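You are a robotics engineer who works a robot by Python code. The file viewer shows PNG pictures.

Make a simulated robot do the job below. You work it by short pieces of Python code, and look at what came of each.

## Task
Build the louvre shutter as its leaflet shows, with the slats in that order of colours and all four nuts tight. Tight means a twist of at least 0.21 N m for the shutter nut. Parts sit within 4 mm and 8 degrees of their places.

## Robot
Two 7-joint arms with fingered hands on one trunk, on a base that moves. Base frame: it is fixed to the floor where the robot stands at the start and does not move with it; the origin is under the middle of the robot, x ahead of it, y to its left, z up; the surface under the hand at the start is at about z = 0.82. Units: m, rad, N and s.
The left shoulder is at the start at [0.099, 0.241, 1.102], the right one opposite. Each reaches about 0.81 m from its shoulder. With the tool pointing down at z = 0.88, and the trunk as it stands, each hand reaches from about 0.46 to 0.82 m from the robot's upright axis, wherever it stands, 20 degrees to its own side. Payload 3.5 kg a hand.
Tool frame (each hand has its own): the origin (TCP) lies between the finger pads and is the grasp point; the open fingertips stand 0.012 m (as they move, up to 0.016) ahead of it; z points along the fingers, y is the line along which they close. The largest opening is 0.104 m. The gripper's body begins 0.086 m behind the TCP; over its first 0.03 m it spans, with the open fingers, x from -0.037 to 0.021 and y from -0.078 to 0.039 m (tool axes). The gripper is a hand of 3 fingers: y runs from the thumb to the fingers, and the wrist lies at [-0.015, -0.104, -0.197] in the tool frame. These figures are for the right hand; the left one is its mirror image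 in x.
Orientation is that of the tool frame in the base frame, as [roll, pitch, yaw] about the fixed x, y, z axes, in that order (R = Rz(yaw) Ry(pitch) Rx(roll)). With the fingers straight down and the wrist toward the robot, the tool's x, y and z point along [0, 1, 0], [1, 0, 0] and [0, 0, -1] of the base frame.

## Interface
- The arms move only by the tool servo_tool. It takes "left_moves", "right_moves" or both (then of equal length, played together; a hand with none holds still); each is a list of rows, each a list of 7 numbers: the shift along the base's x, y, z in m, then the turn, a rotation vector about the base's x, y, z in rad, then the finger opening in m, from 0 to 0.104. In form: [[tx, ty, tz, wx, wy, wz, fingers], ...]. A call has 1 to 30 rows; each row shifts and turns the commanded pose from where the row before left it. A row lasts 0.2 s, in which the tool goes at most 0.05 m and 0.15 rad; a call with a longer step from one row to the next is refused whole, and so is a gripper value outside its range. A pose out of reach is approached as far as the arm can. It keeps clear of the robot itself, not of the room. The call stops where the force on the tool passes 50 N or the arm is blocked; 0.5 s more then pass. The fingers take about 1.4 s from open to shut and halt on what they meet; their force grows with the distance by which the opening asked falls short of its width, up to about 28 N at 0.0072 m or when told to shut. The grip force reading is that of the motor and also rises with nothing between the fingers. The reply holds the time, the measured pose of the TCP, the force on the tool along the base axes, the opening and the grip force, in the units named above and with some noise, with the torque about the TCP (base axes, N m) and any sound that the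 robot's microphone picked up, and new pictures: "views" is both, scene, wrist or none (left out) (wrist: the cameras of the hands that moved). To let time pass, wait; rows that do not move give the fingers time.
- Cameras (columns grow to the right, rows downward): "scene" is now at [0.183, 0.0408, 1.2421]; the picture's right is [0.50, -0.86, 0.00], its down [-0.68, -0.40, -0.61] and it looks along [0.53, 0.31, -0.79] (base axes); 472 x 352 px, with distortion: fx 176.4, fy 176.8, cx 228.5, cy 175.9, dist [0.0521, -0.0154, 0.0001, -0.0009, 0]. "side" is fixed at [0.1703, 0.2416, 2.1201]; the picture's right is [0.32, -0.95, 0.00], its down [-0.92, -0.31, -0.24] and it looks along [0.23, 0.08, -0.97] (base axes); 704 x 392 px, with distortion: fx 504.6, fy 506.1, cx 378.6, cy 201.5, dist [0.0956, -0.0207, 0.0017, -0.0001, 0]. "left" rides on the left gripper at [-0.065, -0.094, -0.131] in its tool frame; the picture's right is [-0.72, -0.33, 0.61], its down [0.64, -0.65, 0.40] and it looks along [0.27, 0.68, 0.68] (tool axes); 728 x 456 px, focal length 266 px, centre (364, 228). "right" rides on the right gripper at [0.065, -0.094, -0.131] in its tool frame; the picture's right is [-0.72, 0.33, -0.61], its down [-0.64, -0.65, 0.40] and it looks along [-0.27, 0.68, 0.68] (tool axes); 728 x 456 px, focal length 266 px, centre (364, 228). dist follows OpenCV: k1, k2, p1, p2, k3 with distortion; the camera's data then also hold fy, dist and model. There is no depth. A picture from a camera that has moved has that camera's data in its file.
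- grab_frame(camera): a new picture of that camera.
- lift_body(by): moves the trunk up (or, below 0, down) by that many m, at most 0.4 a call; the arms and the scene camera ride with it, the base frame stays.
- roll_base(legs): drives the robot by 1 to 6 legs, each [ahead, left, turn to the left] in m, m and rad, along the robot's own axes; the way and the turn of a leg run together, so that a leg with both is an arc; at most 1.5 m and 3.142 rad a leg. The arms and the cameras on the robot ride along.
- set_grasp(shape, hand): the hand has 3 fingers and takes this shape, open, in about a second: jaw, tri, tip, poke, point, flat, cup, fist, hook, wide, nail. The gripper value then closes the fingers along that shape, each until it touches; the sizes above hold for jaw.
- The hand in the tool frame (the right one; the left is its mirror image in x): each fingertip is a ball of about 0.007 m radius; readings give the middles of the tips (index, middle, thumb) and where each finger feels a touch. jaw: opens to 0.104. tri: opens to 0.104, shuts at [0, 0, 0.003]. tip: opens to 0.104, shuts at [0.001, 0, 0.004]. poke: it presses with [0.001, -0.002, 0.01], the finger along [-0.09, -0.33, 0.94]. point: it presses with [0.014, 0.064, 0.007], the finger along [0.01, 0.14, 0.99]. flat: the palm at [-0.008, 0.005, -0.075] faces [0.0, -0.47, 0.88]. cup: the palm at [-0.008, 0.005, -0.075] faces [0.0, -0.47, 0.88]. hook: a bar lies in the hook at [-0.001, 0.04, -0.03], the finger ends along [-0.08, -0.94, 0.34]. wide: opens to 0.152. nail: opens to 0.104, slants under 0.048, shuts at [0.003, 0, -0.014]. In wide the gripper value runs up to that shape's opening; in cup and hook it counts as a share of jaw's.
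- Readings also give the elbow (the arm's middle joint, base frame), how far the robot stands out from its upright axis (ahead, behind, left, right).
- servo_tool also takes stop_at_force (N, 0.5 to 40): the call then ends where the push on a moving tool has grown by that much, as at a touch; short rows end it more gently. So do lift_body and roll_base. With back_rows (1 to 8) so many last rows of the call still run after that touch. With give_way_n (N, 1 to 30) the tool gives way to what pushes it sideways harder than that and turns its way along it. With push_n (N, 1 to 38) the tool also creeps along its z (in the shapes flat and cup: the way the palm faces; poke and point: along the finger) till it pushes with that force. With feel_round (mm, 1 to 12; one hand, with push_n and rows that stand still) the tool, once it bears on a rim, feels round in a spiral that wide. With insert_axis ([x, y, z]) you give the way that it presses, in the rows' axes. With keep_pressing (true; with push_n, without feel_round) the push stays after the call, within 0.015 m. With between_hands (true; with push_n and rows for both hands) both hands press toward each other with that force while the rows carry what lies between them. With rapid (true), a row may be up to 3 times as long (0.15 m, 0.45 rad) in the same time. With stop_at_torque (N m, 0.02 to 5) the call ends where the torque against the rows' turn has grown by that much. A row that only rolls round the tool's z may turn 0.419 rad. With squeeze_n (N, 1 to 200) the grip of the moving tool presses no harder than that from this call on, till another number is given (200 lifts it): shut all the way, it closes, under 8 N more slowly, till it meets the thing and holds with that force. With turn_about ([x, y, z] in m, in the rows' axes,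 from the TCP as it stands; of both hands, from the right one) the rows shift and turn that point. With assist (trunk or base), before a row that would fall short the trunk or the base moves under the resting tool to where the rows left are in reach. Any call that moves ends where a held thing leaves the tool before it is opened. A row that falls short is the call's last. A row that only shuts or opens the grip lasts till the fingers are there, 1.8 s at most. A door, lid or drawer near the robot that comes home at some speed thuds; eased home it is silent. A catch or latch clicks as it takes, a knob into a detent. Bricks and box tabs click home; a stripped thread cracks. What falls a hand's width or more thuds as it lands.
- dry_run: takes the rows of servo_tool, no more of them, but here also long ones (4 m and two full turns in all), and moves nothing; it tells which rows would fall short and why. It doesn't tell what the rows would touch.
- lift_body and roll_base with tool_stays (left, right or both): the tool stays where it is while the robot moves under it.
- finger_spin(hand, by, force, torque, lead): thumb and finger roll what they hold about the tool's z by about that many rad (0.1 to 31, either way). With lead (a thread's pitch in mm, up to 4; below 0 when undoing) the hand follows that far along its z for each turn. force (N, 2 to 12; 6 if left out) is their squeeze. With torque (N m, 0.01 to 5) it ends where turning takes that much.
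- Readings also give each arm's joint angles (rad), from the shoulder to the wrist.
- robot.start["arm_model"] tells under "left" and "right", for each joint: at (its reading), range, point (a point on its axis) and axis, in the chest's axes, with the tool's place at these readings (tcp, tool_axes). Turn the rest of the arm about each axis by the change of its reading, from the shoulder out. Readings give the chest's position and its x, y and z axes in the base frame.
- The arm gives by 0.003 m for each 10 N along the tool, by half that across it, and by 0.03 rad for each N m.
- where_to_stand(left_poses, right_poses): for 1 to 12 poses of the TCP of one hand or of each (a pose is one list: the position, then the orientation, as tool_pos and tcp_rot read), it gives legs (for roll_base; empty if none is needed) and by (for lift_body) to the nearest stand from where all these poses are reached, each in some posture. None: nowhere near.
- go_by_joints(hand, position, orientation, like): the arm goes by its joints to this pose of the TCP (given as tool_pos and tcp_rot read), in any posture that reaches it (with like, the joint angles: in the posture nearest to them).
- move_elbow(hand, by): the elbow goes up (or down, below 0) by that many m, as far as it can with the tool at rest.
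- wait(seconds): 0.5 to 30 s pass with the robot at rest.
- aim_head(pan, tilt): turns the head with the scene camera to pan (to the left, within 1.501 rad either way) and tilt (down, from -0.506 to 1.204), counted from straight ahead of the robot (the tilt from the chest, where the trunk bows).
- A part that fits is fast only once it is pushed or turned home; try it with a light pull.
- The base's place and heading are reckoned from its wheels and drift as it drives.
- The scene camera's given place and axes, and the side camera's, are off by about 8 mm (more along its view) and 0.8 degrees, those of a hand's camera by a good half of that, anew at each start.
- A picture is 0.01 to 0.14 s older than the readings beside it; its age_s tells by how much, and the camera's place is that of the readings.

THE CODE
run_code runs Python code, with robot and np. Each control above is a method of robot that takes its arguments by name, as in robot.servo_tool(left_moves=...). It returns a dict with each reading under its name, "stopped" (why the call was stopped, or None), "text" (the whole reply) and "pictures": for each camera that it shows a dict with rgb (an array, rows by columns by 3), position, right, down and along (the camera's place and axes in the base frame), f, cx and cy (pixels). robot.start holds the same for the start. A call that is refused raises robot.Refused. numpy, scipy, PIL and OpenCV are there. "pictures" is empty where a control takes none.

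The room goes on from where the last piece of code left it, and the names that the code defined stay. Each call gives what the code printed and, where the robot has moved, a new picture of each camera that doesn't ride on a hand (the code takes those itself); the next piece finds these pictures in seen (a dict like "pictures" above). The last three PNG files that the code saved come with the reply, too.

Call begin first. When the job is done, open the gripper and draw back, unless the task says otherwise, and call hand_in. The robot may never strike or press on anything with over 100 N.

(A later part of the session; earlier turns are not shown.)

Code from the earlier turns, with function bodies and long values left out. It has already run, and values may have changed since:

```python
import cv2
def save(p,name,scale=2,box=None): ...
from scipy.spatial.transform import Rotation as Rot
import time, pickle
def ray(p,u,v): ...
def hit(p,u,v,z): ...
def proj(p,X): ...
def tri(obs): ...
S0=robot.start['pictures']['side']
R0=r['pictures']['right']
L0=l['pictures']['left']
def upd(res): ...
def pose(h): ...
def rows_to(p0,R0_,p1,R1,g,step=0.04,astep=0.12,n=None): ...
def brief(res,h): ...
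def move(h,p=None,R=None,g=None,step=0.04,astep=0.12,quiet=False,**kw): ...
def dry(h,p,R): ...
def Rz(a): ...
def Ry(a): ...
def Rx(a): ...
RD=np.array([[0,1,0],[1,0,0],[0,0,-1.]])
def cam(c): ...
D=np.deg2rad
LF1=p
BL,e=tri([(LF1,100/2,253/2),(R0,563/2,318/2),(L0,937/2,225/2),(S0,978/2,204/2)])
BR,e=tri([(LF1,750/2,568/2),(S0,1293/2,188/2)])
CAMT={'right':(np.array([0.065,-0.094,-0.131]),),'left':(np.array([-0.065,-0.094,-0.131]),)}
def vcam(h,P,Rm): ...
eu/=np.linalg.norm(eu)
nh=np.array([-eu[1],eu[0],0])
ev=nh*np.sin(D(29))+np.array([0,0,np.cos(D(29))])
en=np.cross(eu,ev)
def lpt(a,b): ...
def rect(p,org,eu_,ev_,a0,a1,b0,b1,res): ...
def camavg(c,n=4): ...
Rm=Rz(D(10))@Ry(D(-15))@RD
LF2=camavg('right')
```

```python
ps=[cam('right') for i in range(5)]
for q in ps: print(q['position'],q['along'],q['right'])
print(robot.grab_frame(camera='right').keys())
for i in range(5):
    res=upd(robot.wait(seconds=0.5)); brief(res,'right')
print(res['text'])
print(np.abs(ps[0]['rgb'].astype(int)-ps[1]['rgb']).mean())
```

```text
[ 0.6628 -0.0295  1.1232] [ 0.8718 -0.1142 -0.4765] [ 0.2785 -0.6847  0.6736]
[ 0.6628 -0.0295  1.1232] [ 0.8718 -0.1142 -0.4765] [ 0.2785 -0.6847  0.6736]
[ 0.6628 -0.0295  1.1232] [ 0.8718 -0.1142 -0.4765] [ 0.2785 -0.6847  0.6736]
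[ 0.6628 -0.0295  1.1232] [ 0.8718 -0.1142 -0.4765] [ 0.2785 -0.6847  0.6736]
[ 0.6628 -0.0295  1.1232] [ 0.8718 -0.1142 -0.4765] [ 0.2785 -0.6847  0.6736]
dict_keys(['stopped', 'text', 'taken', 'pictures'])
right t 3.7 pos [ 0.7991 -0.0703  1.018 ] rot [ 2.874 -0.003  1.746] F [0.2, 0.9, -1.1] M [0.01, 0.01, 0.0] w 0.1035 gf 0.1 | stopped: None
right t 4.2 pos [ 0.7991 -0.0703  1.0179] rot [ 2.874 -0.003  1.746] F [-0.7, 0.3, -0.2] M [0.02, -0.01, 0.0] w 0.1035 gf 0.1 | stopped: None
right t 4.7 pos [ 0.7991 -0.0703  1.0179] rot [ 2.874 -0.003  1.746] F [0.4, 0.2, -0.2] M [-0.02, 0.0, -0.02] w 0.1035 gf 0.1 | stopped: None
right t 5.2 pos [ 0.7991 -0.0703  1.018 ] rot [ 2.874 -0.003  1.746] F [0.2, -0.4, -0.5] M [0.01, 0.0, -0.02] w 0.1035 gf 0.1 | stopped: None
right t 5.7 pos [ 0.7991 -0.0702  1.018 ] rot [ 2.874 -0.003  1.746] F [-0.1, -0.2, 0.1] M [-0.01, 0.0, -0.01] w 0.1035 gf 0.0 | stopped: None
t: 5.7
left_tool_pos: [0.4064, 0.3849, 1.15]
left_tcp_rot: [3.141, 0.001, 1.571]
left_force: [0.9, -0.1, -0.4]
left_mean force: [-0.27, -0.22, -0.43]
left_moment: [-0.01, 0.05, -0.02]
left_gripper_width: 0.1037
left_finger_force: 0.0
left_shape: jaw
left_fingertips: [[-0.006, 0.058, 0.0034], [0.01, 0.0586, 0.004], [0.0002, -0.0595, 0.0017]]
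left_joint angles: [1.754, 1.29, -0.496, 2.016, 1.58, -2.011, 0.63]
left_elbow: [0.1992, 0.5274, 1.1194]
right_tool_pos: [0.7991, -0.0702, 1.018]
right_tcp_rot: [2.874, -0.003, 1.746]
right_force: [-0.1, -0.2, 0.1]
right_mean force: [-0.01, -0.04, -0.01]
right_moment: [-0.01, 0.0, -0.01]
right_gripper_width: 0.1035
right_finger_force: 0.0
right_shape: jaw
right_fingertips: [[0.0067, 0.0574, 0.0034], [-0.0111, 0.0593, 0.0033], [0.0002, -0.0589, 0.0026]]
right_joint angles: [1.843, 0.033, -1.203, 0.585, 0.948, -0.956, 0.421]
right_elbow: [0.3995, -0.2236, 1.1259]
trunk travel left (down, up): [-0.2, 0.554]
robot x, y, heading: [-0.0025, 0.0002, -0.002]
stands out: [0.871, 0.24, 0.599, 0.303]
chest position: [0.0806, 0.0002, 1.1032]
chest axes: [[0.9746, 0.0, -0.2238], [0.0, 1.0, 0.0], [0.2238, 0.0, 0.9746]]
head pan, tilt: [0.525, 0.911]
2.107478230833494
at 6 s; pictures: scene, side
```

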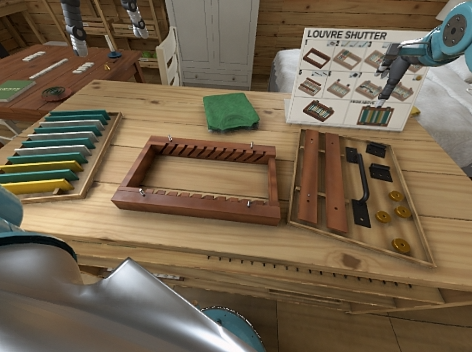

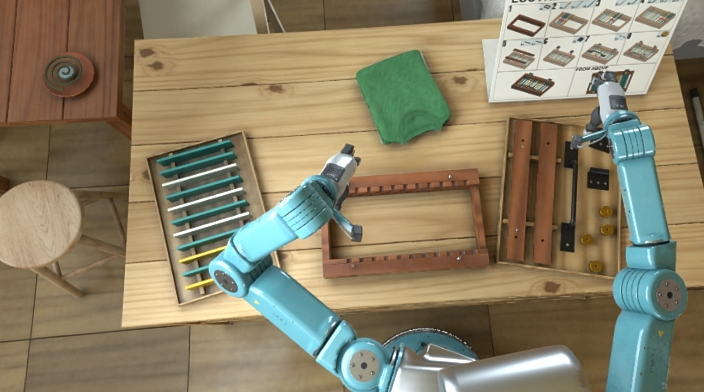

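```python
VIEWS={'left':[],'right':[]}
def snap(h,n=2,keep=True):
    res=upd(robot.wait(seconds=0.5))
    p=camavg(h,n); P,Rm=pose(h); p['tcp']=P; p['R']=Rm; p['hand']=h; p['state']={k:v for k,v in res.items() if k not in('pictures','text')}
    if keep: VIEWS[h].append(p)
    return p
def tool(yaw,pitch=0,roll=0): return Rz(D(yaw))@Ry(D(pitch))@Rx(D(roll))@RD
snap('right')
for P,Rm in (([0.70,-0.15,0.98],tool(15)),([0.58,-0.2,0.98],tool(15)),([0.55,-0.08,0.98],tool(22)),([0.55,-0.05,0.98],tool(55)),([0.50,0.08,1.0],tool(60)),([0.52,0.1,0.99],tool(90,10))):
    res=move('right',P,Rm)
    p=snap('right')
    print('   cam in tool',p['R'].T@(p['position']-p['tcp']),p['R'].T@p['along'],res['right_joint angles'])
def sheet(ims,name,cols=2,scale=1):
    ims=[i['rgb'] if isinstance(i,dict) else i for i in ims]
    h=max(i.shape[0] for i in ims);w=max(i.shape[1] for i in ims)
    rows=(len(ims)+cols-1)//cols; out=np.zeros((rows*h,cols*w,3),np.uint8)
    for k,i in enumerate(ims): out[k//cols*h:k//cols*h+i.shape[0],k%cols*w:k%cols*w+i.shape[1]]=i
    save(out,name,scale)
sheet(VIEWS['right'][1:],'r.png')
```

```text
right t 7.5 pos [ 0.7012 -0.1474  0.9812] rot [3.129 0.002 1.832] F [0.7, -0.1, -0.6] M [0.02, 0.02, -0.02] w 0.1035 gf 0.0 | stopped: None
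   cam in tool [ 0.0644 -0.0925 -0.1315] [-0.2657  0.6821  0.6812] [1.763, 0.445, -1.23, 1.201, 1.126, -1.274, 0.469]
right t 9.2 pos [ 0.5805 -0.2004  0.979 ] rot [-3.14  -0.001  1.83 ] F [0.1, 0.1, -0.2] M [0.0, 0.03, 0.0] w 0.1035 gf 0.1 | stopped: None
   cam in tool [ 0.0628 -0.0952 -0.1328] [-0.2677  0.6832  0.6793] [1.67, 0.845, -1.15, 1.868, 1.161, -1.419, 0.705]
right t 10.9 pos [ 0.5492 -0.0809  0.981 ] rot [3.14  0.001 1.953] F [0.0, -0.7, 0.6] M [0.02, 0.0, 0.0] w 0.1035 gf 0.0 | stopped: None
   cam in tool [ 0.0632 -0.0955 -0.132 ] [-0.2668  0.6844  0.6785] [1.714, 0.578, -1.208, 1.915, 1.098, -1.491, 0.885]
right t 12.9 pos [ 0.5501 -0.0496  0.9813] rot [-3.137  0.     2.533] F [0.1, -0.6, -0.5] M [0.01, 0.01, 0.0] w 0.1035 gf 0.0 | stopped: None
   cam in tool [ 0.0637 -0.0954 -0.1313] [-0.2659  0.6847  0.6787] [1.676, 0.531, -1.157, 1.717, 1.398, -1.302, 0.187]
right t 14.6 pos [0.4991 0.0809 1.0014] rot [-3.141 -0.001  2.616] F [-0.2, 0.2, 0.1] M [-0.01, 0.01, 0.02] w 0.1035 gf 0.0 | stopped: None
   cam in tool [ 0.0635 -0.0958 -0.132 ] [-0.2699  0.6831  0.6785] [1.765, 0.197, -1.215, 1.655, 1.323, -1.325, 0.391]
right t 16.5 pos [0.5202 0.1013 0.9901] rot [-2.966 -0.01  -3.133] F [0.1, -1.0, 0.0] M [0.02, 0.03, -0.02] w 0.1035 gf 0.1 | stopped: None
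   cam in tool [ 0.0648 -0.0962 -0.1296] [-0.268   0.6839  0.6786] [1.826, -0.058, -1.236, 1.089, 1.646, -1.457, -0.424]
at 17 s; pictures: scene, side, r.png
```

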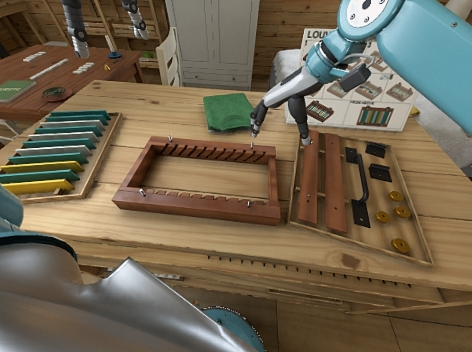

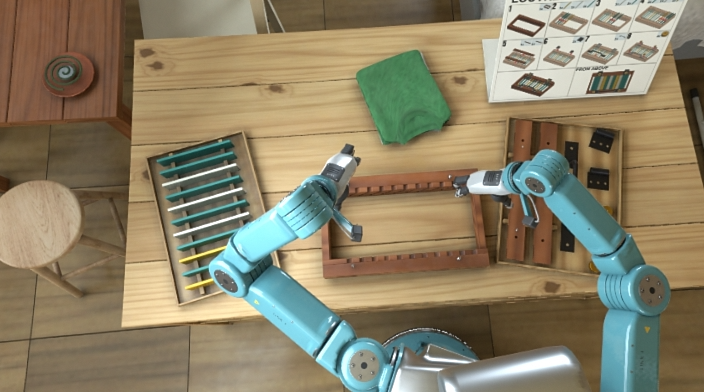

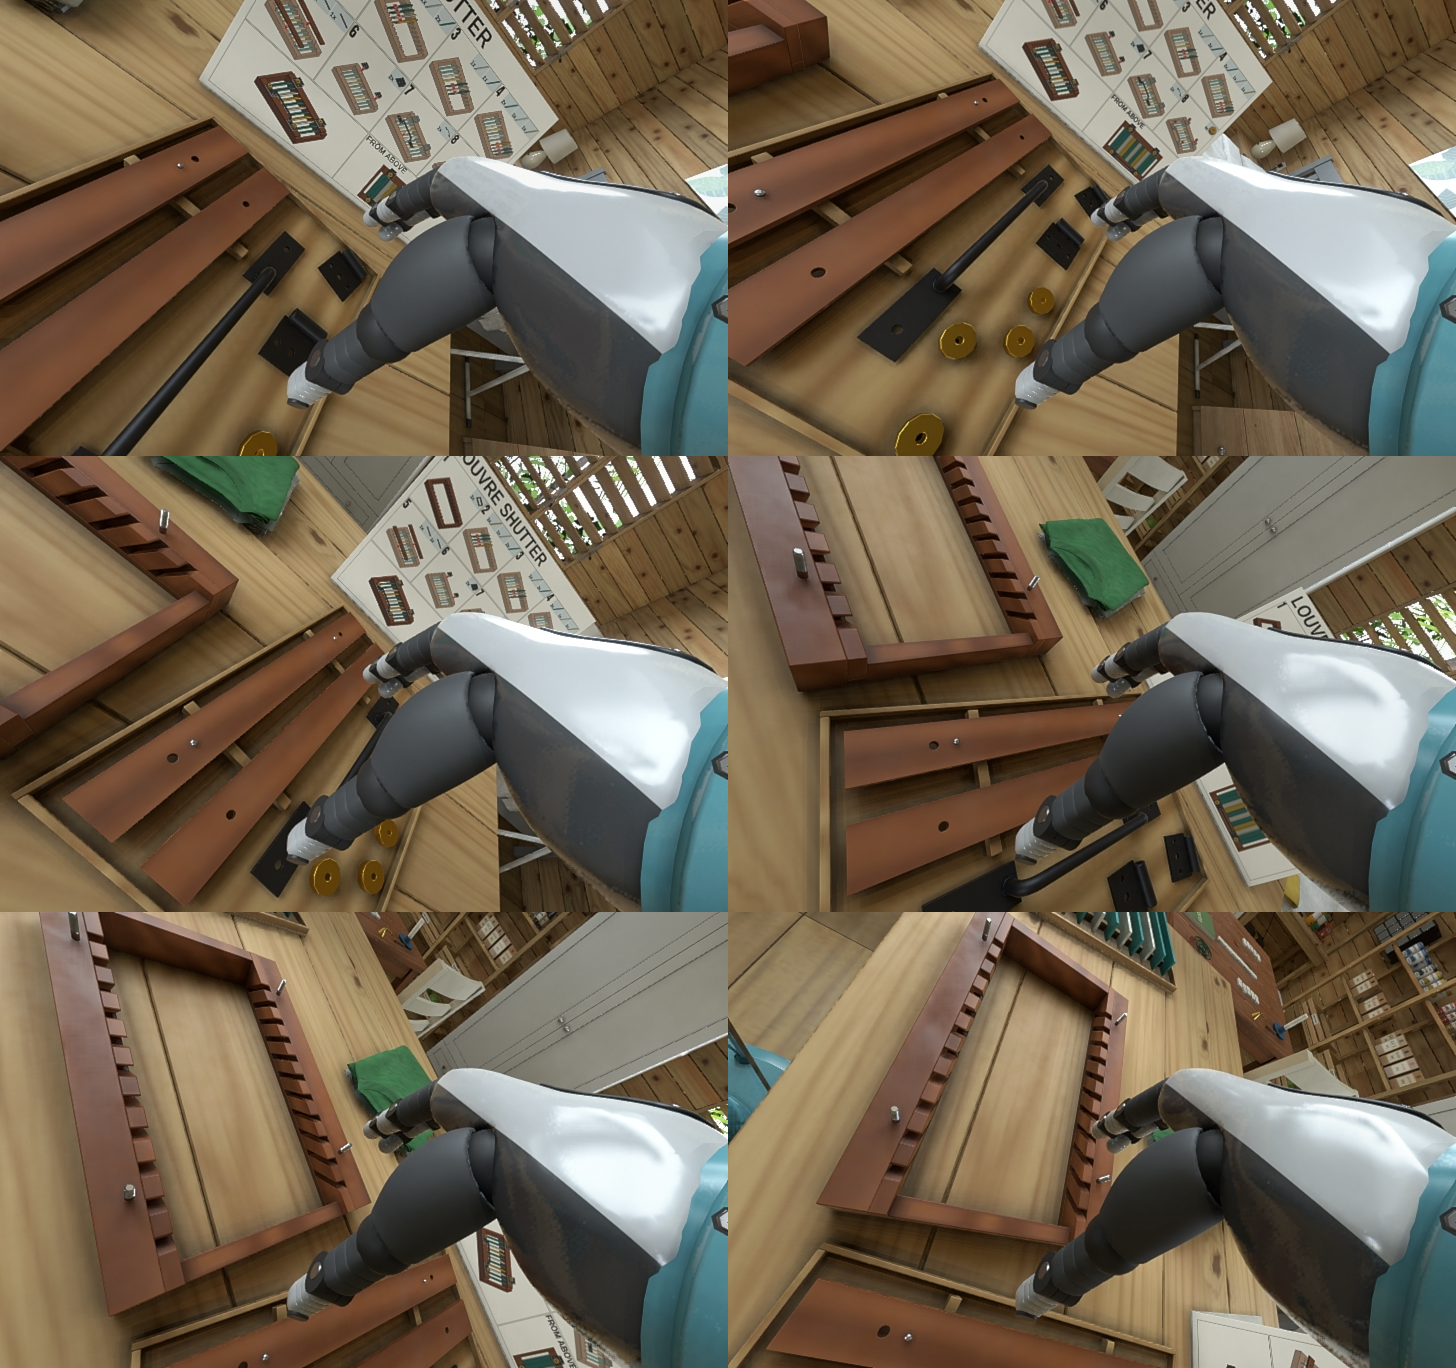

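```python
move('right',[0.55,-0.18,1.02],tool(15))
snap('right')
for P,Rm in (([0.46,0.42,1.02],tool(0)),([0.46,0.36,1.0],tool(-35)),([0.46,0.30,0.99],tool(-67)),([0.42,0.45,0.99],tool(-67)),([0.40,0.62,1.0],tool(-20)),([0.36,0.76,0.99],tool(20)),([0.36,0.84,0.97],tool(36))):
    p0,R0_=pose('left'); rr=robot.dry_run(left_moves=rows_to(p0,R0_,P,Rm,0.104,n=10))
    if 'every row' not in rr['text']: print(rr['text']); break
    res=move('left',P,Rm)
    p=snap('left')
    print('   cam in tool',p['R'].T@(p['position']-p['tcp']),p['R'].T@p['along'],res['left_joint angles'])
sheet(VIEWS['left'],'l.png')
```

```text
right t 19.8 pos [ 0.5496 -0.1805  1.019 ] rot [-3.139  0.001  1.827] F [0.6, 0.0, 0.0] M [0.01, 0.01, -0.01] w 0.1035 gf 0.0 | stopped: None
left t 21.5 pos [0.4591 0.4234 1.0221] rot [-3.14   0.001  1.571] F [-0.1, 0.4, -0.7] M [-0.01, 0.0, -0.03] w 0.1037 gf 0.1 | stopped: None
   cam in tool [-0.0667 -0.0939 -0.1291] [0.2687 0.6846 0.6775] [1.26, 1.6, -0.627, 2.079, 1.48, -1.353, 0.503]
left t 23.6 pos [0.4599 0.3599 0.9973] rot [-3.139 -0.002  0.956] F [-0.1, -0.5, 0.3] M [0.02, -0.01, -0.04] w 0.1037 gf 0.1 | stopped: None
   cam in tool [-0.0645 -0.0933 -0.1312] [0.2677 0.6825 0.6801] [1.222, 1.497, -0.642, 2.03, 1.744, -1.267, -0.077]
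left t 25.5 pos [0.459  0.2985 0.9917] rot [3.139 0.    0.406] F [-0.2, -0.4, -0.2] M [0.03, -0.02, -0.01] w 0.1037 gf 0.1 | stopped: None
   cam in tool [-0.0647 -0.091  -0.1302] [0.2665 0.6849 0.6781] [1.292, 1.248, -0.686, 1.923, 1.894, -1.442, -0.508]
left t 27.2 pos [0.4196 0.4509 0.9916] rot [ 3.138 -0.002  0.403] F [0.0, -0.2, -0.3] M [0.02, -0.01, -0.02] w 0.1037 gf 0.1 | stopped: None
   cam in tool [-0.064  -0.0931 -0.1322] [0.2679 0.685  0.6776] [1.117, 1.581, -0.632, 1.639, 2.169, -1.515, -1.042]
left t 29.4 pos [0.4009 0.6185 0.9991] rot [3.141 0.013 1.215] F [-1.3, -0.4, -0.3] M [-0.03, -0.03, 0.02] w 0.1037 gf 0.0 | stopped: None
   cam in tool [-0.0657 -0.0941 -0.1299] [0.2701 0.6824 0.6793] [1.114, 1.838, -0.787, 1.351, 2.171, -1.26, -0.796]
left t 31.6 pos [0.3572 0.7639 0.9905] rot [-3.141 -0.002  1.925] F [0.9, -0.2, 0.3] M [0.01, 0.02, -0.04] w 0.1037 gf 0.0 | stopped: None
   cam in tool [-0.0648 -0.0952 -0.1304] [0.2676 0.6845 0.6782] [1.007, 1.869, -0.829, 1.045, 2.023, -1.059, -0.436]
left t 33.8 pos [0.3589 0.8405 0.9709] rot [3.138 0.    2.197] F [0.6, -0.3, 0.7] M [-0.02, 0.0, 0.03] w 0.1037 gf 0.0 | stopped: None
   cam in tool [-0.0667 -0.0936 -0.1288] [0.2697 0.6825 0.6794] [1.395, 1.382, -0.147, 0.469, 0.892, -1.326, -0.506]
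at 34 s; pictures: scene, side, l.png
```

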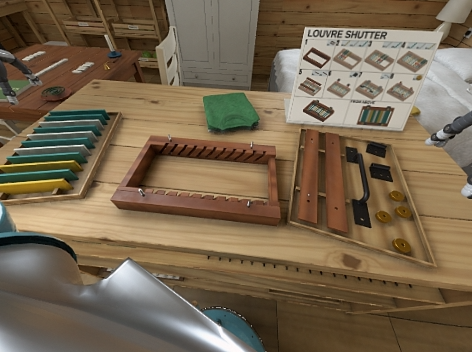

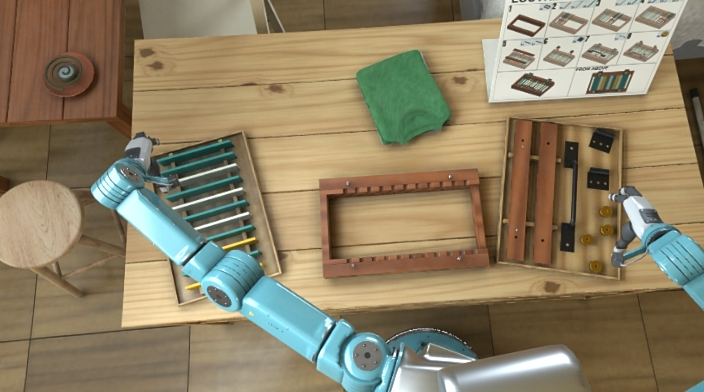

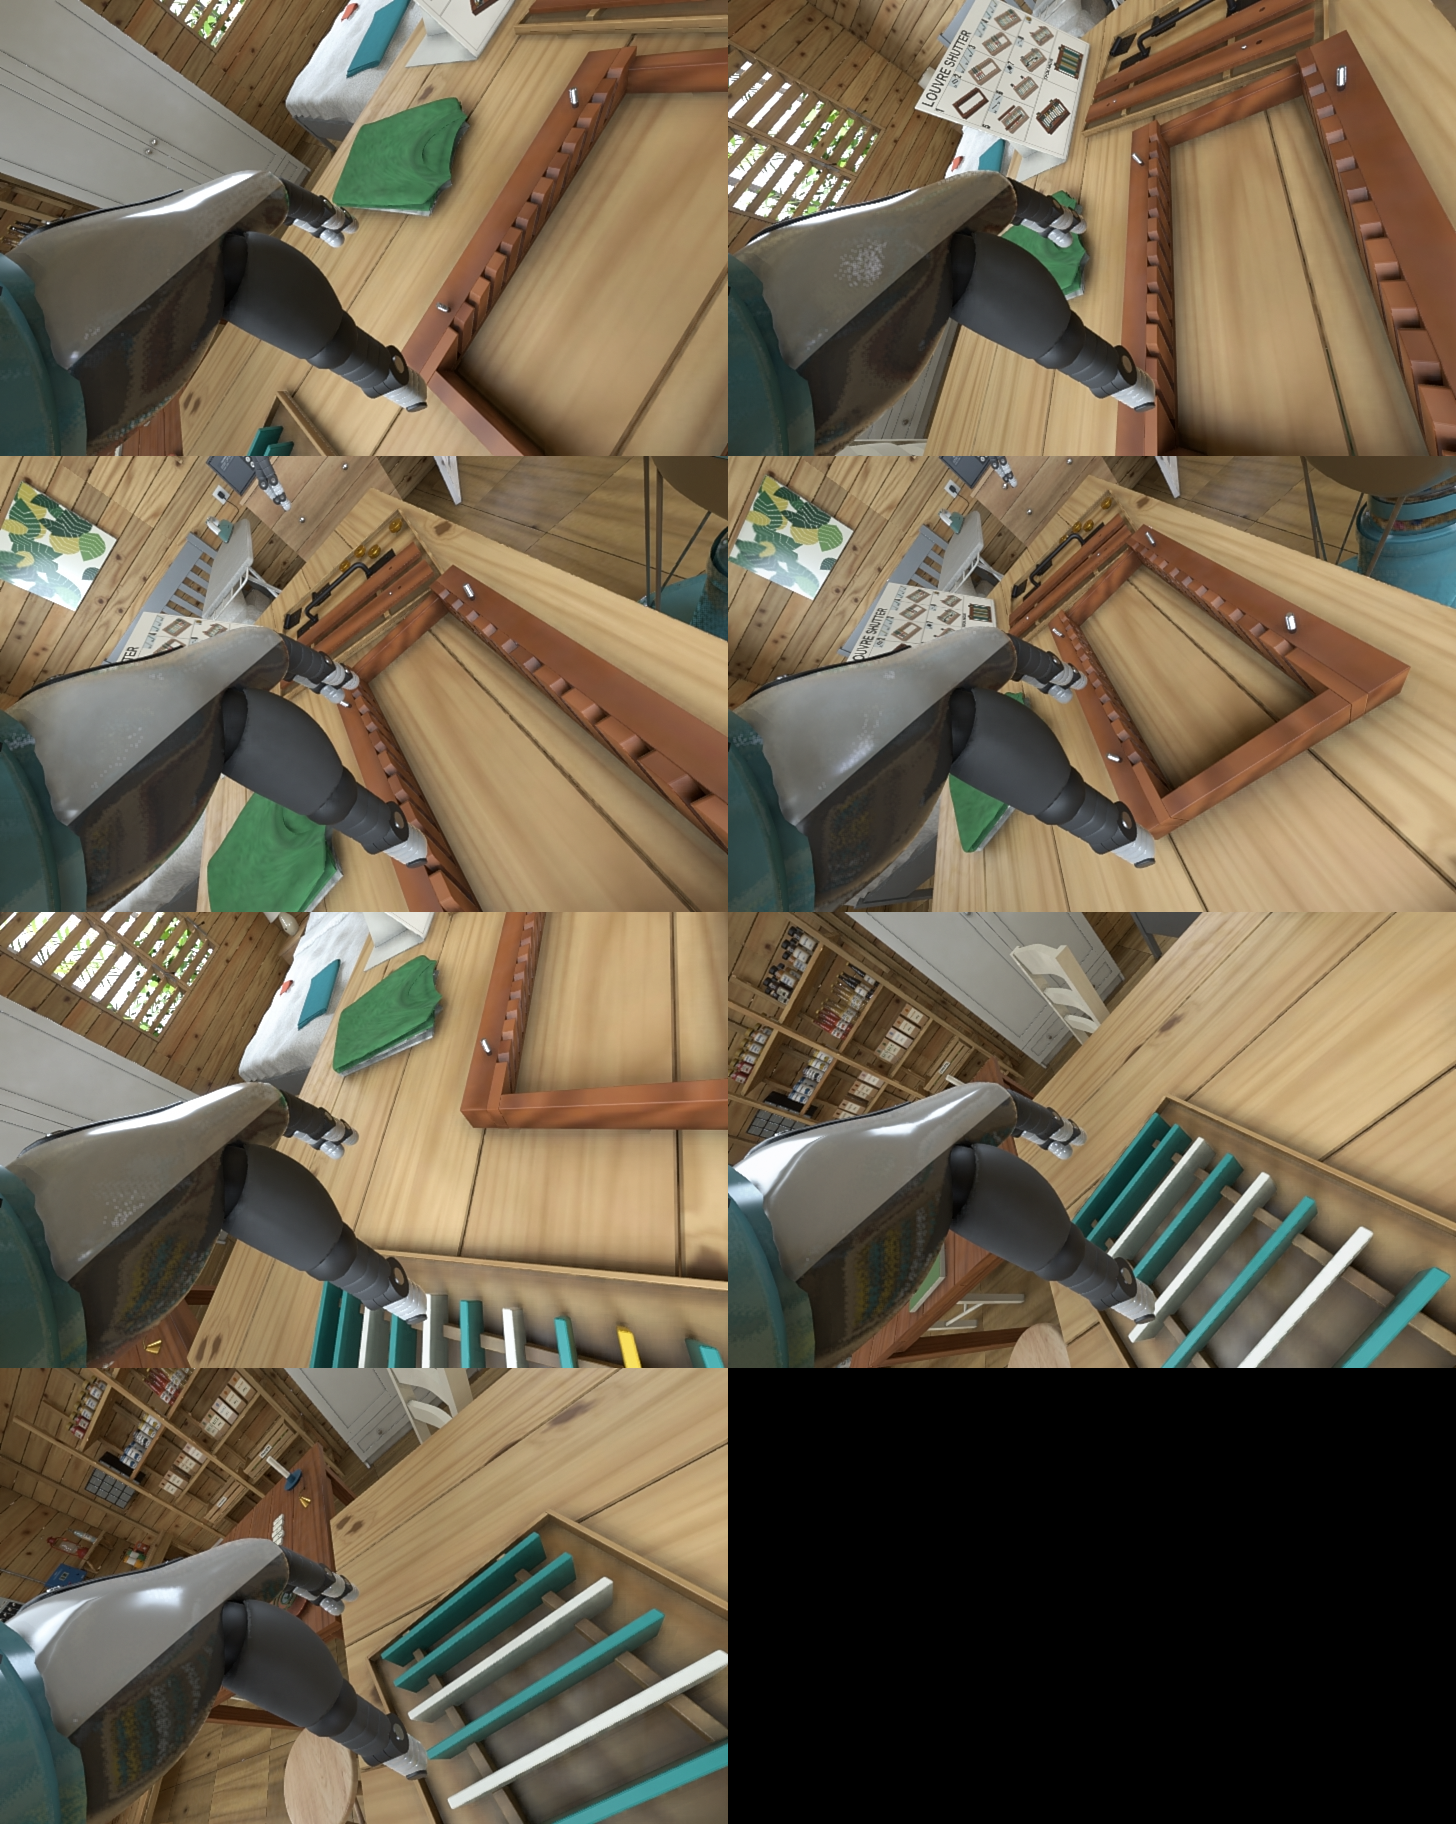

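```python
for P,Rm in (([0.27,0.78,0.97],tool(36)),([0.19,0.74,0.97],tool(30)),([0.22,0.80,0.98],tool(-10)),([0.33,0.68,1.0],tool(10,10))):
    p0,R0_=pose('left'); rr=robot.dry_run(left_moves=rows_to(p0,R0_,P,Rm,0.104,n=10))
    if 'every row' not in rr['text']: print(rr['text']); continue
    res=move('left',P,Rm)
    p=snap('left')
    print('   cam in tool',p['R'].T@(p['position']-p['tcp']),p['R'].T@p['along'],res['left_joint angles'])
sheet(VIEWS['left'][7:],'l.png')
def handmask(h):
    m=np.full((456,728),255,np.uint8)
    if h=='right': poly=[(280,420),(280,370),(345,310),(370,250),(355,215),(425,160),(455,148),(728,195),(728,456),(630,456),(495,320),(400,375),(320,420)]
    else: poly=[(436,418),(436,370),(365,300),(335,260),(366,230),(360,195),(275,162),(0,205),(0,456),(100,456),(225,330),(330,380),(400,420)]
    cv2.fillPoly(m,[np.array(poly,np.int32)],0); return m
sift=cv2.SIFT_create(4000,contrastThreshold=0.015)
def feats(p):
    if 'kp' not in p:
        g=cv2.cvtColor(p['rgb'],cv2.COLOR_RGB2GRAY)
        k,d=sift.detectAndCompute(g,handmask(p['hand']))
        p['kp']=np.array([x.pt for x in k])-0.25; d=d/(d.sum(1,keepdims=True)+1e-9); p['de']=np.sqrt(d).astype(np.float32)
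    return p['kp'],p['de']
def dirs(p,kp):
    d=p['along']+((kp[:,0]-p['cx'])/p['f'])[:,None]*p['right']+((kp[:,1]-p['cy'])/p['f'])[:,None]*p['down']
    return d/np.linalg.norm(d,axis=1,keepdims=True)
def match(a,b,tol=0.03):
    ka,da=feats(a);kb,db=feats(b)
    m=cv2.BFMatcher().knnMatch(da,db,k=2)
    idx=np.array([(x.queryIdx,x.trainIdx) for x,y in m if x.distance<0.75*y.distance]).reshape(-1,2)
    if len(idx)<5: return idx[:0]
    A=dirs(a,ka[idx[:,0]]);B=dirs(b,kb[idx[:,1]]);t=b['position']-a['position']
    n=np.cross(t,A);n/=np.linalg.norm(n,axis=1,keepdims=True)
    e=np.abs((n*B).sum(1))
    ab=(A*B).sum(1); s=((A@t)-ab*(B@t))/(1-ab**2+1e-9); s2=(ab*(A@t)-(B@t))/(1-ab**2+1e-9)
    ok=(e<tol)&(s>0.1)&(s2>0.1)&(s<6)
    return idx[ok]
ALL=VIEWS['left']+VIEWS['right']
t0=time.time()
MT={}
for i in range(len(ALL)):
    for j in range(i+1,len(ALL)):
        m=match(ALL[i],ALL[j])
        if len(m)>=8: MT[i,j]=m
print({k:len(v) for k,v in MT.items()},time.time()-t0)
```

```text
left t 36.4 pos [0.2707 0.7782 0.9688] rot [ 3.137 -0.005  2.202] F [0.6, -0.5, 0.0] M [0.01, 0.0, 0.01] w 0.1037 gf 0.0 | stopped: None
   cam in tool [-0.0653 -0.0953 -0.13  ] [0.2688 0.6845 0.6775] [1.546, 2.051, -1.283, 1.295, 1.733, -1.018, -0.12]
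left t 37.9 pos [0.1905 0.7407 0.9687] rot [ 3.137 -0.003  2.093] F [-0.7, 0.6, -0.2] M [-0.03, 0.0, -0.02] w 0.1037 gf 0.1 | stopped: None
   cam in tool [-0.0643 -0.094  -0.1316] [0.2684 0.6851 0.6772] [1.658, 2.307, -1.358, 1.489, 1.847, -1.065, -0.319]
left hand would fall short: row 10 (row 10: the arm is stretched; short by 0.006 m and 0.07 rad; no clear posture reaches the last pose from here; it does with the base 0.071 m ahead and 0.071 to the left; it does with the tool turned by [0.436, 0.297, 0.0] rad about the base axes; with assist the robot looks for a place from which the rows are in reach)
left fingertips at the last pose, as now bent (base frame): [[0.276, 0.784, 0.978], [0.28, 0.801, 0.977], [0.162, 0.81, 0.979]]
left t 39.6 pos [0.3308 0.6807 1.0004] rot [-2.967  0.001  1.745] F [0.1, 0.3, 0.2] M [0.03, -0.01, 0.0] w 0.1037 gf 0.1 | stopped: None
   cam in tool [-0.066  -0.0935 -0.1296] [0.2692 0.6836 0.6785] [1.422, 1.906, -0.991, 1.381, 1.789, -1.365, -0.304]
{(0, 1): 51, (0, 2): 29, (0, 4): 46, (0, 9): 12, (0, 14): 8, (1, 2): 80, (1, 3): 59, (1, 4): 28, (1, 10): 43, (1, 11): 85, (1, 12): 75, (1, 13): 90, (1, 15): 8, (1, 17): 111, (2, 3): 401, (2, 11): 9, (2, 12): 14, (2, 17): 10, (3, 4): 22, (3, 9): 15, (3, 12): 11, (3, 17): 12, (4, 6): 9, (4, 9): 46, (5, 6): 179, (5, 7): 143, (5, 8): 172, (5, 9): 163, (5, 15): 19, (5, 16): 25, (6, 7): 436, (6, 8): 320, (6, 9): 42, (6, 15): 12, (6, 16): 60, (7, 8): 329, (7, 9): 49, (7, 15): 10, (7, 16): 48, (8, 9): 48, (8, 15): 13, (8, 16): 38, (9, 15): 26, (10, 11): 169, (10, 12): 102, (10, 13): 154, (10, 15): 19, (10, 17): 153, (11, 12): 261, (11, 13): 141, (11, 14): 9, (11, 15): 22, (11, 17): 261, (12, 13): 153, (12, 14): 21, (12, 15): 26, (12, 17): 406, (13, 14): 55, (13, 15): 15, (13, 16): 14, (13, 17): 278, (14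, 15): 47, (14, 17): 28, (15, 16): 69, (15, 17): 14, (16, 17): 10} 12.530182123184204
at 40 s; pictures: scene, side, l.png
```

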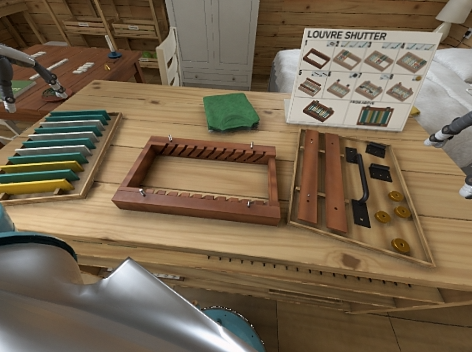

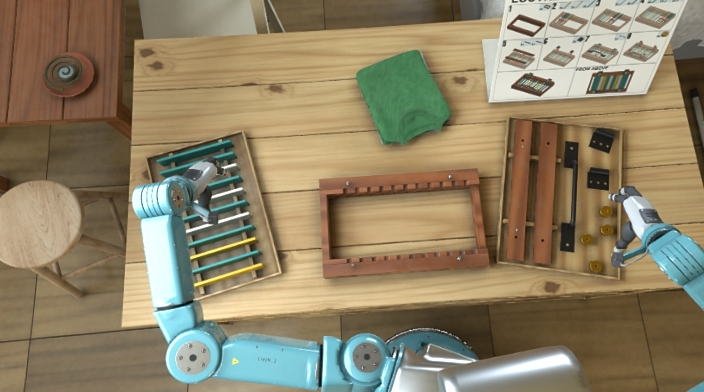

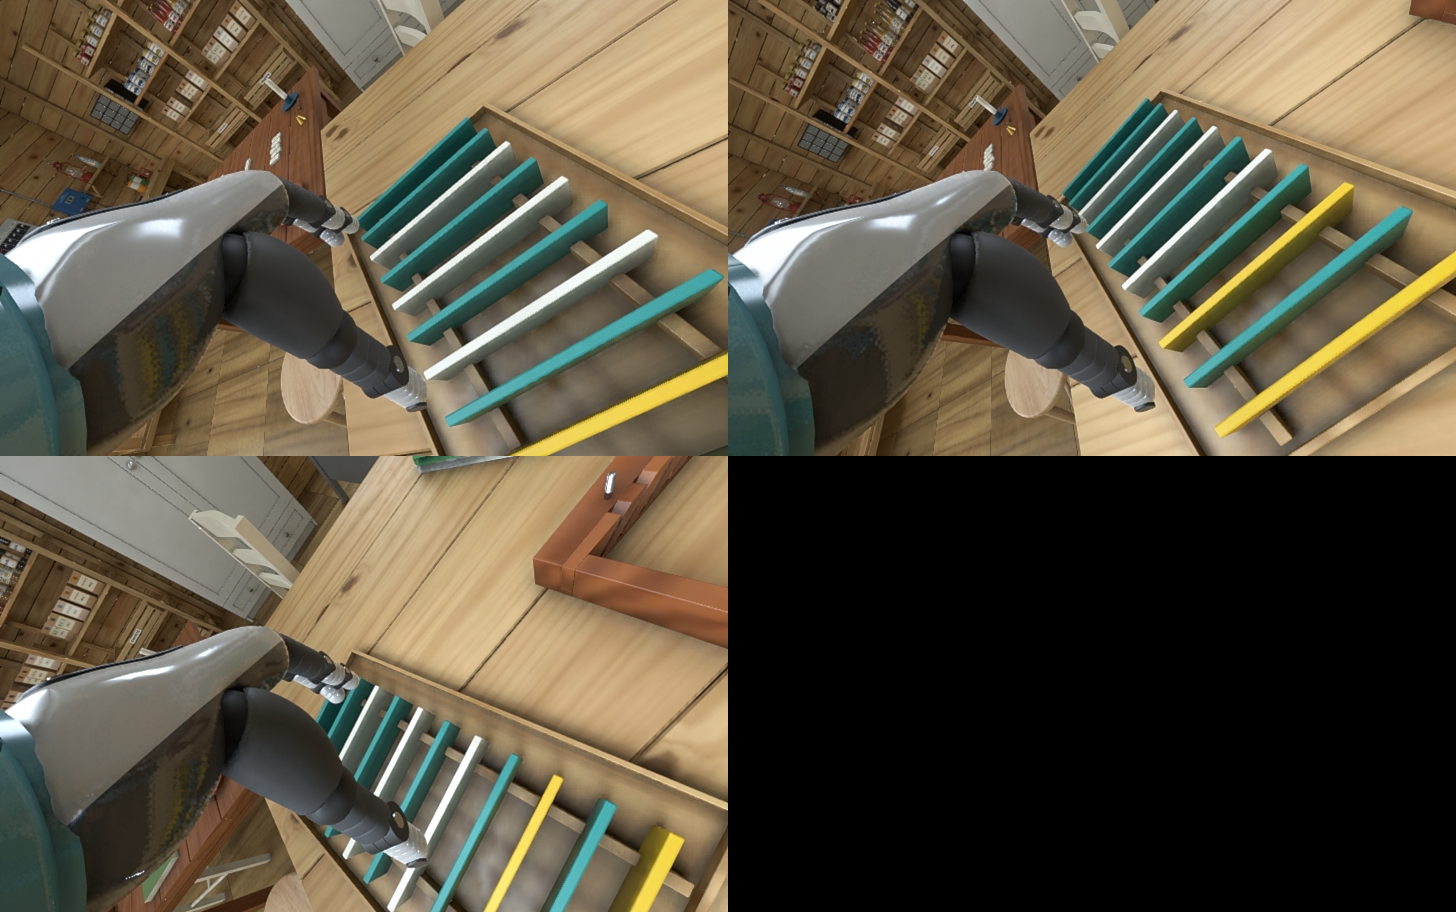

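```python
from scipy.optimize import least_squares
def Cm(p): return np.c_[p['right'],p['down'],p['along']]
def orth(M):
    u,s,vt=np.linalg.svd(M); return u@vt
NOM={}
for h in VIEWS:
    NOM[h]=(np.mean([p['R'].T@(p['position']-p['tcp']) for p in VIEWS[h]],0),orth(np.mean([p['R'].T@Cm(p) for p in VIEWS[h]],0)))
    print(h,NOM[h][0],np.std([p['R'].T@(p['position']-p['tcp']) for p in VIEWS[h]],0),np.std([Rot.from_matrix(p['R'].T@Cm(p)@NOM[h][1].T).as_rotvec() for p in VIEWS[h]],0))
def basepose(p,w):
    # w=1: TCP reading, w=0: camera data
    t,C=NOM[p['hand']]
    Pa,Ra=p['tcp'],p['R']
    Rb=orth(Cm(p))@C.T; Pb=p['position']-Rb@t
    return w*Pa+(1-w)*Pb, orth(w*Ra+(1-w)*Rb)
def campose(p,w,mx,dv=None):
    t,C=NOM[p['hand']]; P,Rm=basepose(p,w)
    if dv is not None: P=P+dv[:3]; Rm=Rot.from_rotvec(dv[3:]).as_matrix()@Rm
    return P+Rm@(t+mx[:3]), Rm@Rot.from_rotvec(mx[3:6]).as_matrix()@C
def epi(ps,MT,cams,fs):
    out=[]
    for (i,j),m in MT.items():
        (oa,Ra),(ob,Rb)=cams[i],cams[j]
        xa=np.c_[(ps[i]['kp'][m[:,0]]-[363.5,227.5])/fs[i],np.ones(len(m))];xb=np.c_[(ps[j]['kp'][m[:,1]]-[363.5,227.5])/fs[j],np.ones(len(m))]
        t=ob-oa; T=np.array([[0,-t[2],t[1]],[t[2],0,-t[0]],[-t[1],t[0],0]])
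        E=Rb.T@T@Ra; la=xa@E.T; lb=xb@E
        out.append((xb*la).sum(1)/np.sqrt((la[:,:2]**2).sum(1)+(lb[:,:2]**2).sum(1))*266)
    return np.concatenate(out)
for w in (1,0,0.5):
    def fun(x):
        mx={'left':x[:7],'right':x[7:14]}
        cams=[campose(p,w,mx[p['hand']]) for p in ALL]; fs=[p['f']+mx[p['hand']][6] for p in ALL]
        return epi(ALL,MT,cams,fs)
    s=least_squares(fun,np.zeros(14),loss='cauchy',f_scale=0.5,x_scale=np.tile([.001]*3+[.003]*3+[1],2))
    print(w,np.median(np.abs(fun(s.x*0))),np.median(np.abs(s.fun)),s.cost,s.x[:7],s.x[7:])
```

```text
left [-0.0653 -0.0937 -0.1303] [0.0009 0.0011 0.001 ] [0.0014 0.0014 0.0009]
right [ 0.0636 -0.0949 -0.1319] [0.0008 0.0011 0.0013] [0.0011 0.0008 0.0014]
1 0.5565912697821505 0.3395096356946966 534.9552977785318 [-0.0049 -0.0002  0.0102 -0.0138  0.008  -0.0026  2.1942] [-0.0013  0.0092  0.0105 -0.0045 -0.004   0.002   0.4431]
0 0.48506642488230217 0.31411773788239733 506.3851778688366 [-0.0094  0.002  -0.0062 -0.006   0.0059 -0.0008  2.599 ] [-0.0022  0.0022 -0.0034 -0.0014 -0.0002 -0.0095  2.2253]
0.5 0.37323305736082973 0.21952264415778774 408.5936689913209 [-0.0059  0.0011  0.0029 -0.0089  0.0067 -0.0009  2.1972] [-0.0025  0.0061  0.0049 -0.0024 -0.0015 -0.0035  1.0577]
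at 40 s; pictures: none, as the robot has not moved
```

```python
from scipy.sparse import lil_matrix
def runBA(ALL,MT,x0=None,fsig=1.0):
    n=len(ALL)
    sig=np.r_[np.tile([.004]*3+[.008]*3+[fsig],2),np.tile([.0006]*3+[.0008]*3,n)]
    def fun(z):
        x=z*sig
        mx={'left':x[:7],'right':x[7:14]}
        cams=[campose(p,0.5,mx[p['hand']],x[14+6*k:20+6*k]) for k,p in enumerate(ALL)]; fs=[p['f']+mx[p['hand']][6] for p in ALL]
        e=epi(ALL,MT,cams,fs)/0.25
        e=np.sign(e)*np.sqrt(2*np.log1p(e*e/2))
        return np.r_[e*0.7,z]
    z0=np.zeros(len(sig))
    if x0 is not None: z0[:len(x0)]=x0/sig[:len(x0)]
    s=least_squares(fun,z0,max_nfev=25)
    cov=np.linalg.inv(s.jac.T@s.jac); x=s.x*sig
    print('med',np.median(np.abs(s.fun[:-len(sig)]))/0.7*0.25,'cost',s.cost)
    print(x[:7],x[7:14]);print((np.sqrt(np.diag(cov))*sig)[:14]); print('view z rms',s.x[14:].reshape(-1,6).std(0))
    return x
t0=time.time(); XB=runBA(ALL,MT,s.x); print(time.time()-t0)
```

```text
med 0.1264905953340226 cost 1775.6004183358118
[-0.0044  0.003   0.0012 -0.0044  0.006   0.0013  0.9074] [-0.0037  0.0064  0.0042 -0.0008  0.0001 -0.0022  0.9757]
[0.0005 0.0006 0.0018 0.0008 0.0006 0.001  0.3001 0.0006 0.0007 0.0018 0.0008 0.0006 0.001  0.3531]
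view z rms [0.3471 0.7543 0.5142 0.5928 0.8028 0.5405]
18.719503164291382
at 40 s; pictures: none, as the robot has not moved
```

```python
MX={'left':XB[:7].copy(),'right':XB[7:14].copy()}
def cal(p,dv=None):
    mx=MX[p['hand']]; o,C=campose(p,0.5,mx,dv)
    P,Rm=basepose(p,0.5)
    if dv is not None: P=P+dv[:3]; Rm=Rot.from_rotvec(dv[3:]).as_matrix()@Rm
    return dict(rgb=p['rgb'],position=o,right=C[:,0],down=C[:,1],along=C[:,2],f=p['f']+mx[6],cx=363.5,cy=227.5,tcp=P,R=Rm,hand=p['hand'],state=p['state'])
def crop(p,box,sc):
    x0,y0,x1,y1=box
    M=np.array([[sc,0,-x0*sc],[0,sc,-y0*sc]],float)
    return cv2.warpAffine(p['rgb'],M,(int((x1-x0)*sc),int((y1-y0)*sc)),flags=cv2.INTER_CUBIC)
def drawtips(c,box,sc,im=None):
    if im is None: im=crop(c,box,sc)
    for t in c['state'][c['hand']+'_fingertips']:
        X=c['tcp']+c['R']@np.array(t); d=X-c['position']; d/=np.linalg.norm(d)
        a=np.cross(d,[0,0,1.]);a/=np.linalg.norm(a);b=np.cross(d,a)
        th=np.linspace(0,2*np.pi,40); uv=(proj(c,X+0.007*(np.cos(th)[:,None]*a+np.sin(th)[:,None]*b))-box[:2])*sc
        for q in uv: cv2.circle(im,tuple(int(round(v)) for v in q),1,(255,0,0),-1)
    return im
cl=cal(VIEWS['left'][4]); cr=cal(VIEWS['right'][4])
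sheet([drawtips(cl,np.array([300,190,380,270]),8),drawtips(cl,np.array([365,345,445,425]),8),drawtips(cr,np.array([345,180,425,260]),8),drawtips(cr,np.array([270,345,350,425]),8)],'a.png')
```

```text
at 40 s; pictures: a.png
```

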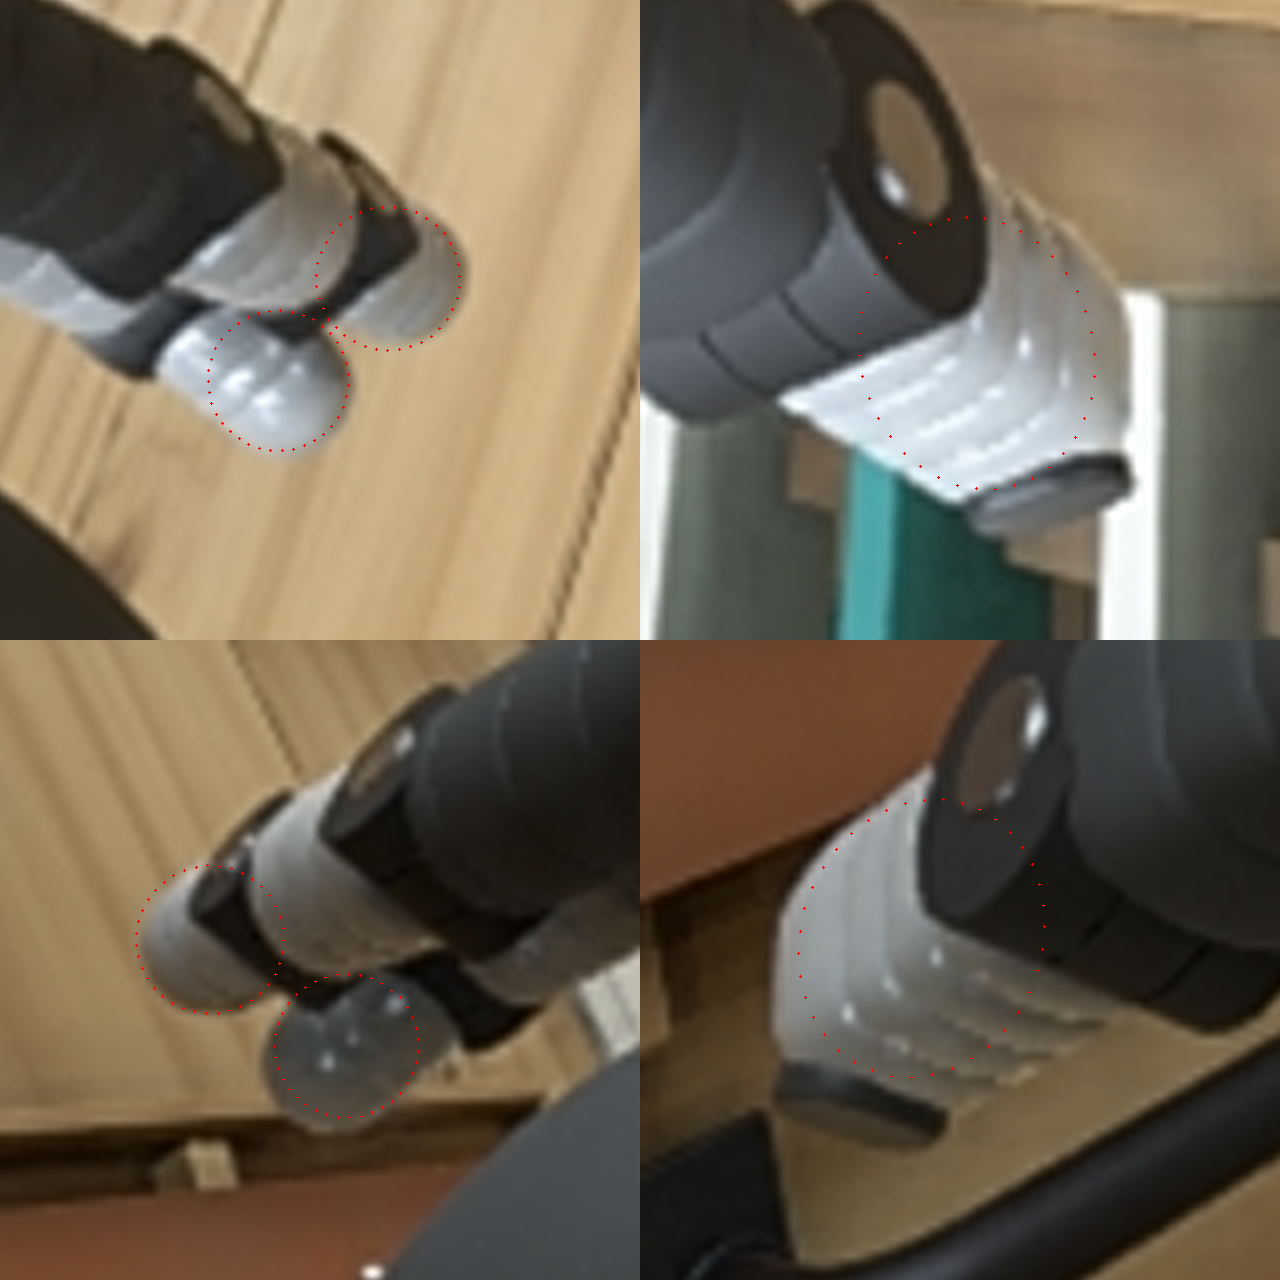

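```python
CV=[cal(p,XB[14+6*k:20+6*k]) for k,p in enumerate(ALL)]
# sheet coordinates -> view coordinates
print('NL',tri([(CV[3],1410-728,667-456),(CV[16],985-728-9,0)][:1]+[(cal(dict(L0,hand='left',tcp=np.array(robot.start['left_tool_pos']),R=Rot.from_euler('xyz',robot.start['left_tcp_rot']).as_matrix(),state={})),0,0)][:0]+[(S0,648/2,543/2)]))
NR,e=tri([(CV[1],1346-728,30),(CV[2],452,565-456),(CV[14],791-728,663-456),(CV[15],109,1314-912),(CV[16],817-728,1203-912)]);print('NR',NR,e)
FRc,e=tri([(CV[0],591,50),(CV[13],238,579-456),(CV[14],1062-728,636-456),(CV[15],370,1203-912)]);print('FR',FRc,e)
FL,e=tri([(CV[4],461,1109-912),(CV[9],533,558-456),(CV[15],277,962-912),(CV[16],1128-728,1000-912)]);print('FL',FL,e)
```

```text
NL (array([0.2487, 0.4096, 0.8845]), [array([-4.1, -0.4]), array([-0.6,  0.5])])
NR [0.3992 0.0261 0.8654] [array([-1.1,  0.1]), array([ 0.6, -0.6]), array([-1. ,  1.5]), array([ 1.4, -0.4]), array([ 1.5, -1.6])]
FR [0.6267 0.1198 0.8669] [array([ 0.1, -0.3]), array([-0.4,  0.3]), array([-0.2,  0.4]), array([ 0.5, -0.6])]
FL [0.4719 0.4968 0.8656] [array([-1.7, -0.1]), array([-0.2, -1.2]), array([-2.1, -0.4]), array([0.1, 0.4])]
at 40 s; pictures: none, as the robot has not moved
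```

```python
# frame coords: a to the right along the long side, b away from the robot, z up
FA=FRc-FL;FA[2]=0;print(np.linalg.norm(FA));FA/=np.linalg.norm(FA);FB=np.array([-FA[1],FA[0],0]);FO=(FL+NR)/2;FO[2]=0
EZ=np.array([0,0,1.])
print(FA,FB,FO,np.degrees(np.arctan2(FB[1],FB[0])))
def W(a,b,z): return FO+a*FA+b*FB+z*EZ
def Fc(X): X=np.array(X)-FO; return np.array([X@FA,X@FB,X[...,2]]).T
def grid(im,a0,a1,b0,b1,res,step=0.01,lab=0.02,col=(0,255,255)):
    im=im.copy()
    for a in np.arange(np.ceil(a0/step)*step,a1,step):
        x=int(round((a-a0)/res)); L=abs(round(a/lab)*lab-a)<1e-6
        for b in np.arange(np.ceil(b0/step)*step,b1,step):
            y=int(round((b1-b)/res)); cv2.circle(im,(x,y),1,col,-1)
        if L: cv2.putText(im,'%d'%round(a*1000),(x-12,12),0,0.4,(255,255,255),1)
    for b in np.arange(np.ceil(b0/lab)*lab,b1,lab):
        y=int(round((b1-b)/res)); cv2.putText(im,'%d'%round(b*1000),(0,y+4),0,0.4,(255,255,255),1)
    return im
def top(c,z,a0,a1,b0,b1,res,**k): return grid(rect(c,W(0,0,z),FA,FB,a0,a1,b0,b1,res),a0,a1,b0,b1,res,**k)
sheet([top(CV[k],0.866,-0.22,0.22,-0.135,0.135,0.0003) for k in (15,)],'a.png',1)
sheet([top(CV[k],0.866,-0.22,0.22,-0.135,0.135,0.0003) for k in (3,)],'b.png',1)
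sheet([top(CV[k],0.866,-0.22,0.22,-0.135,0.135,0.0003) for k in (1,)],'c.png',1)
```

```text
0.4075324014671004
[ 0.3796 -0.9251  0.    ] [0.9251 0.3796 0.    ] [0.4356 0.2615 0.    ] 22.310585271030067
at 40 s; pictures: a.png, b.png, c.png
```

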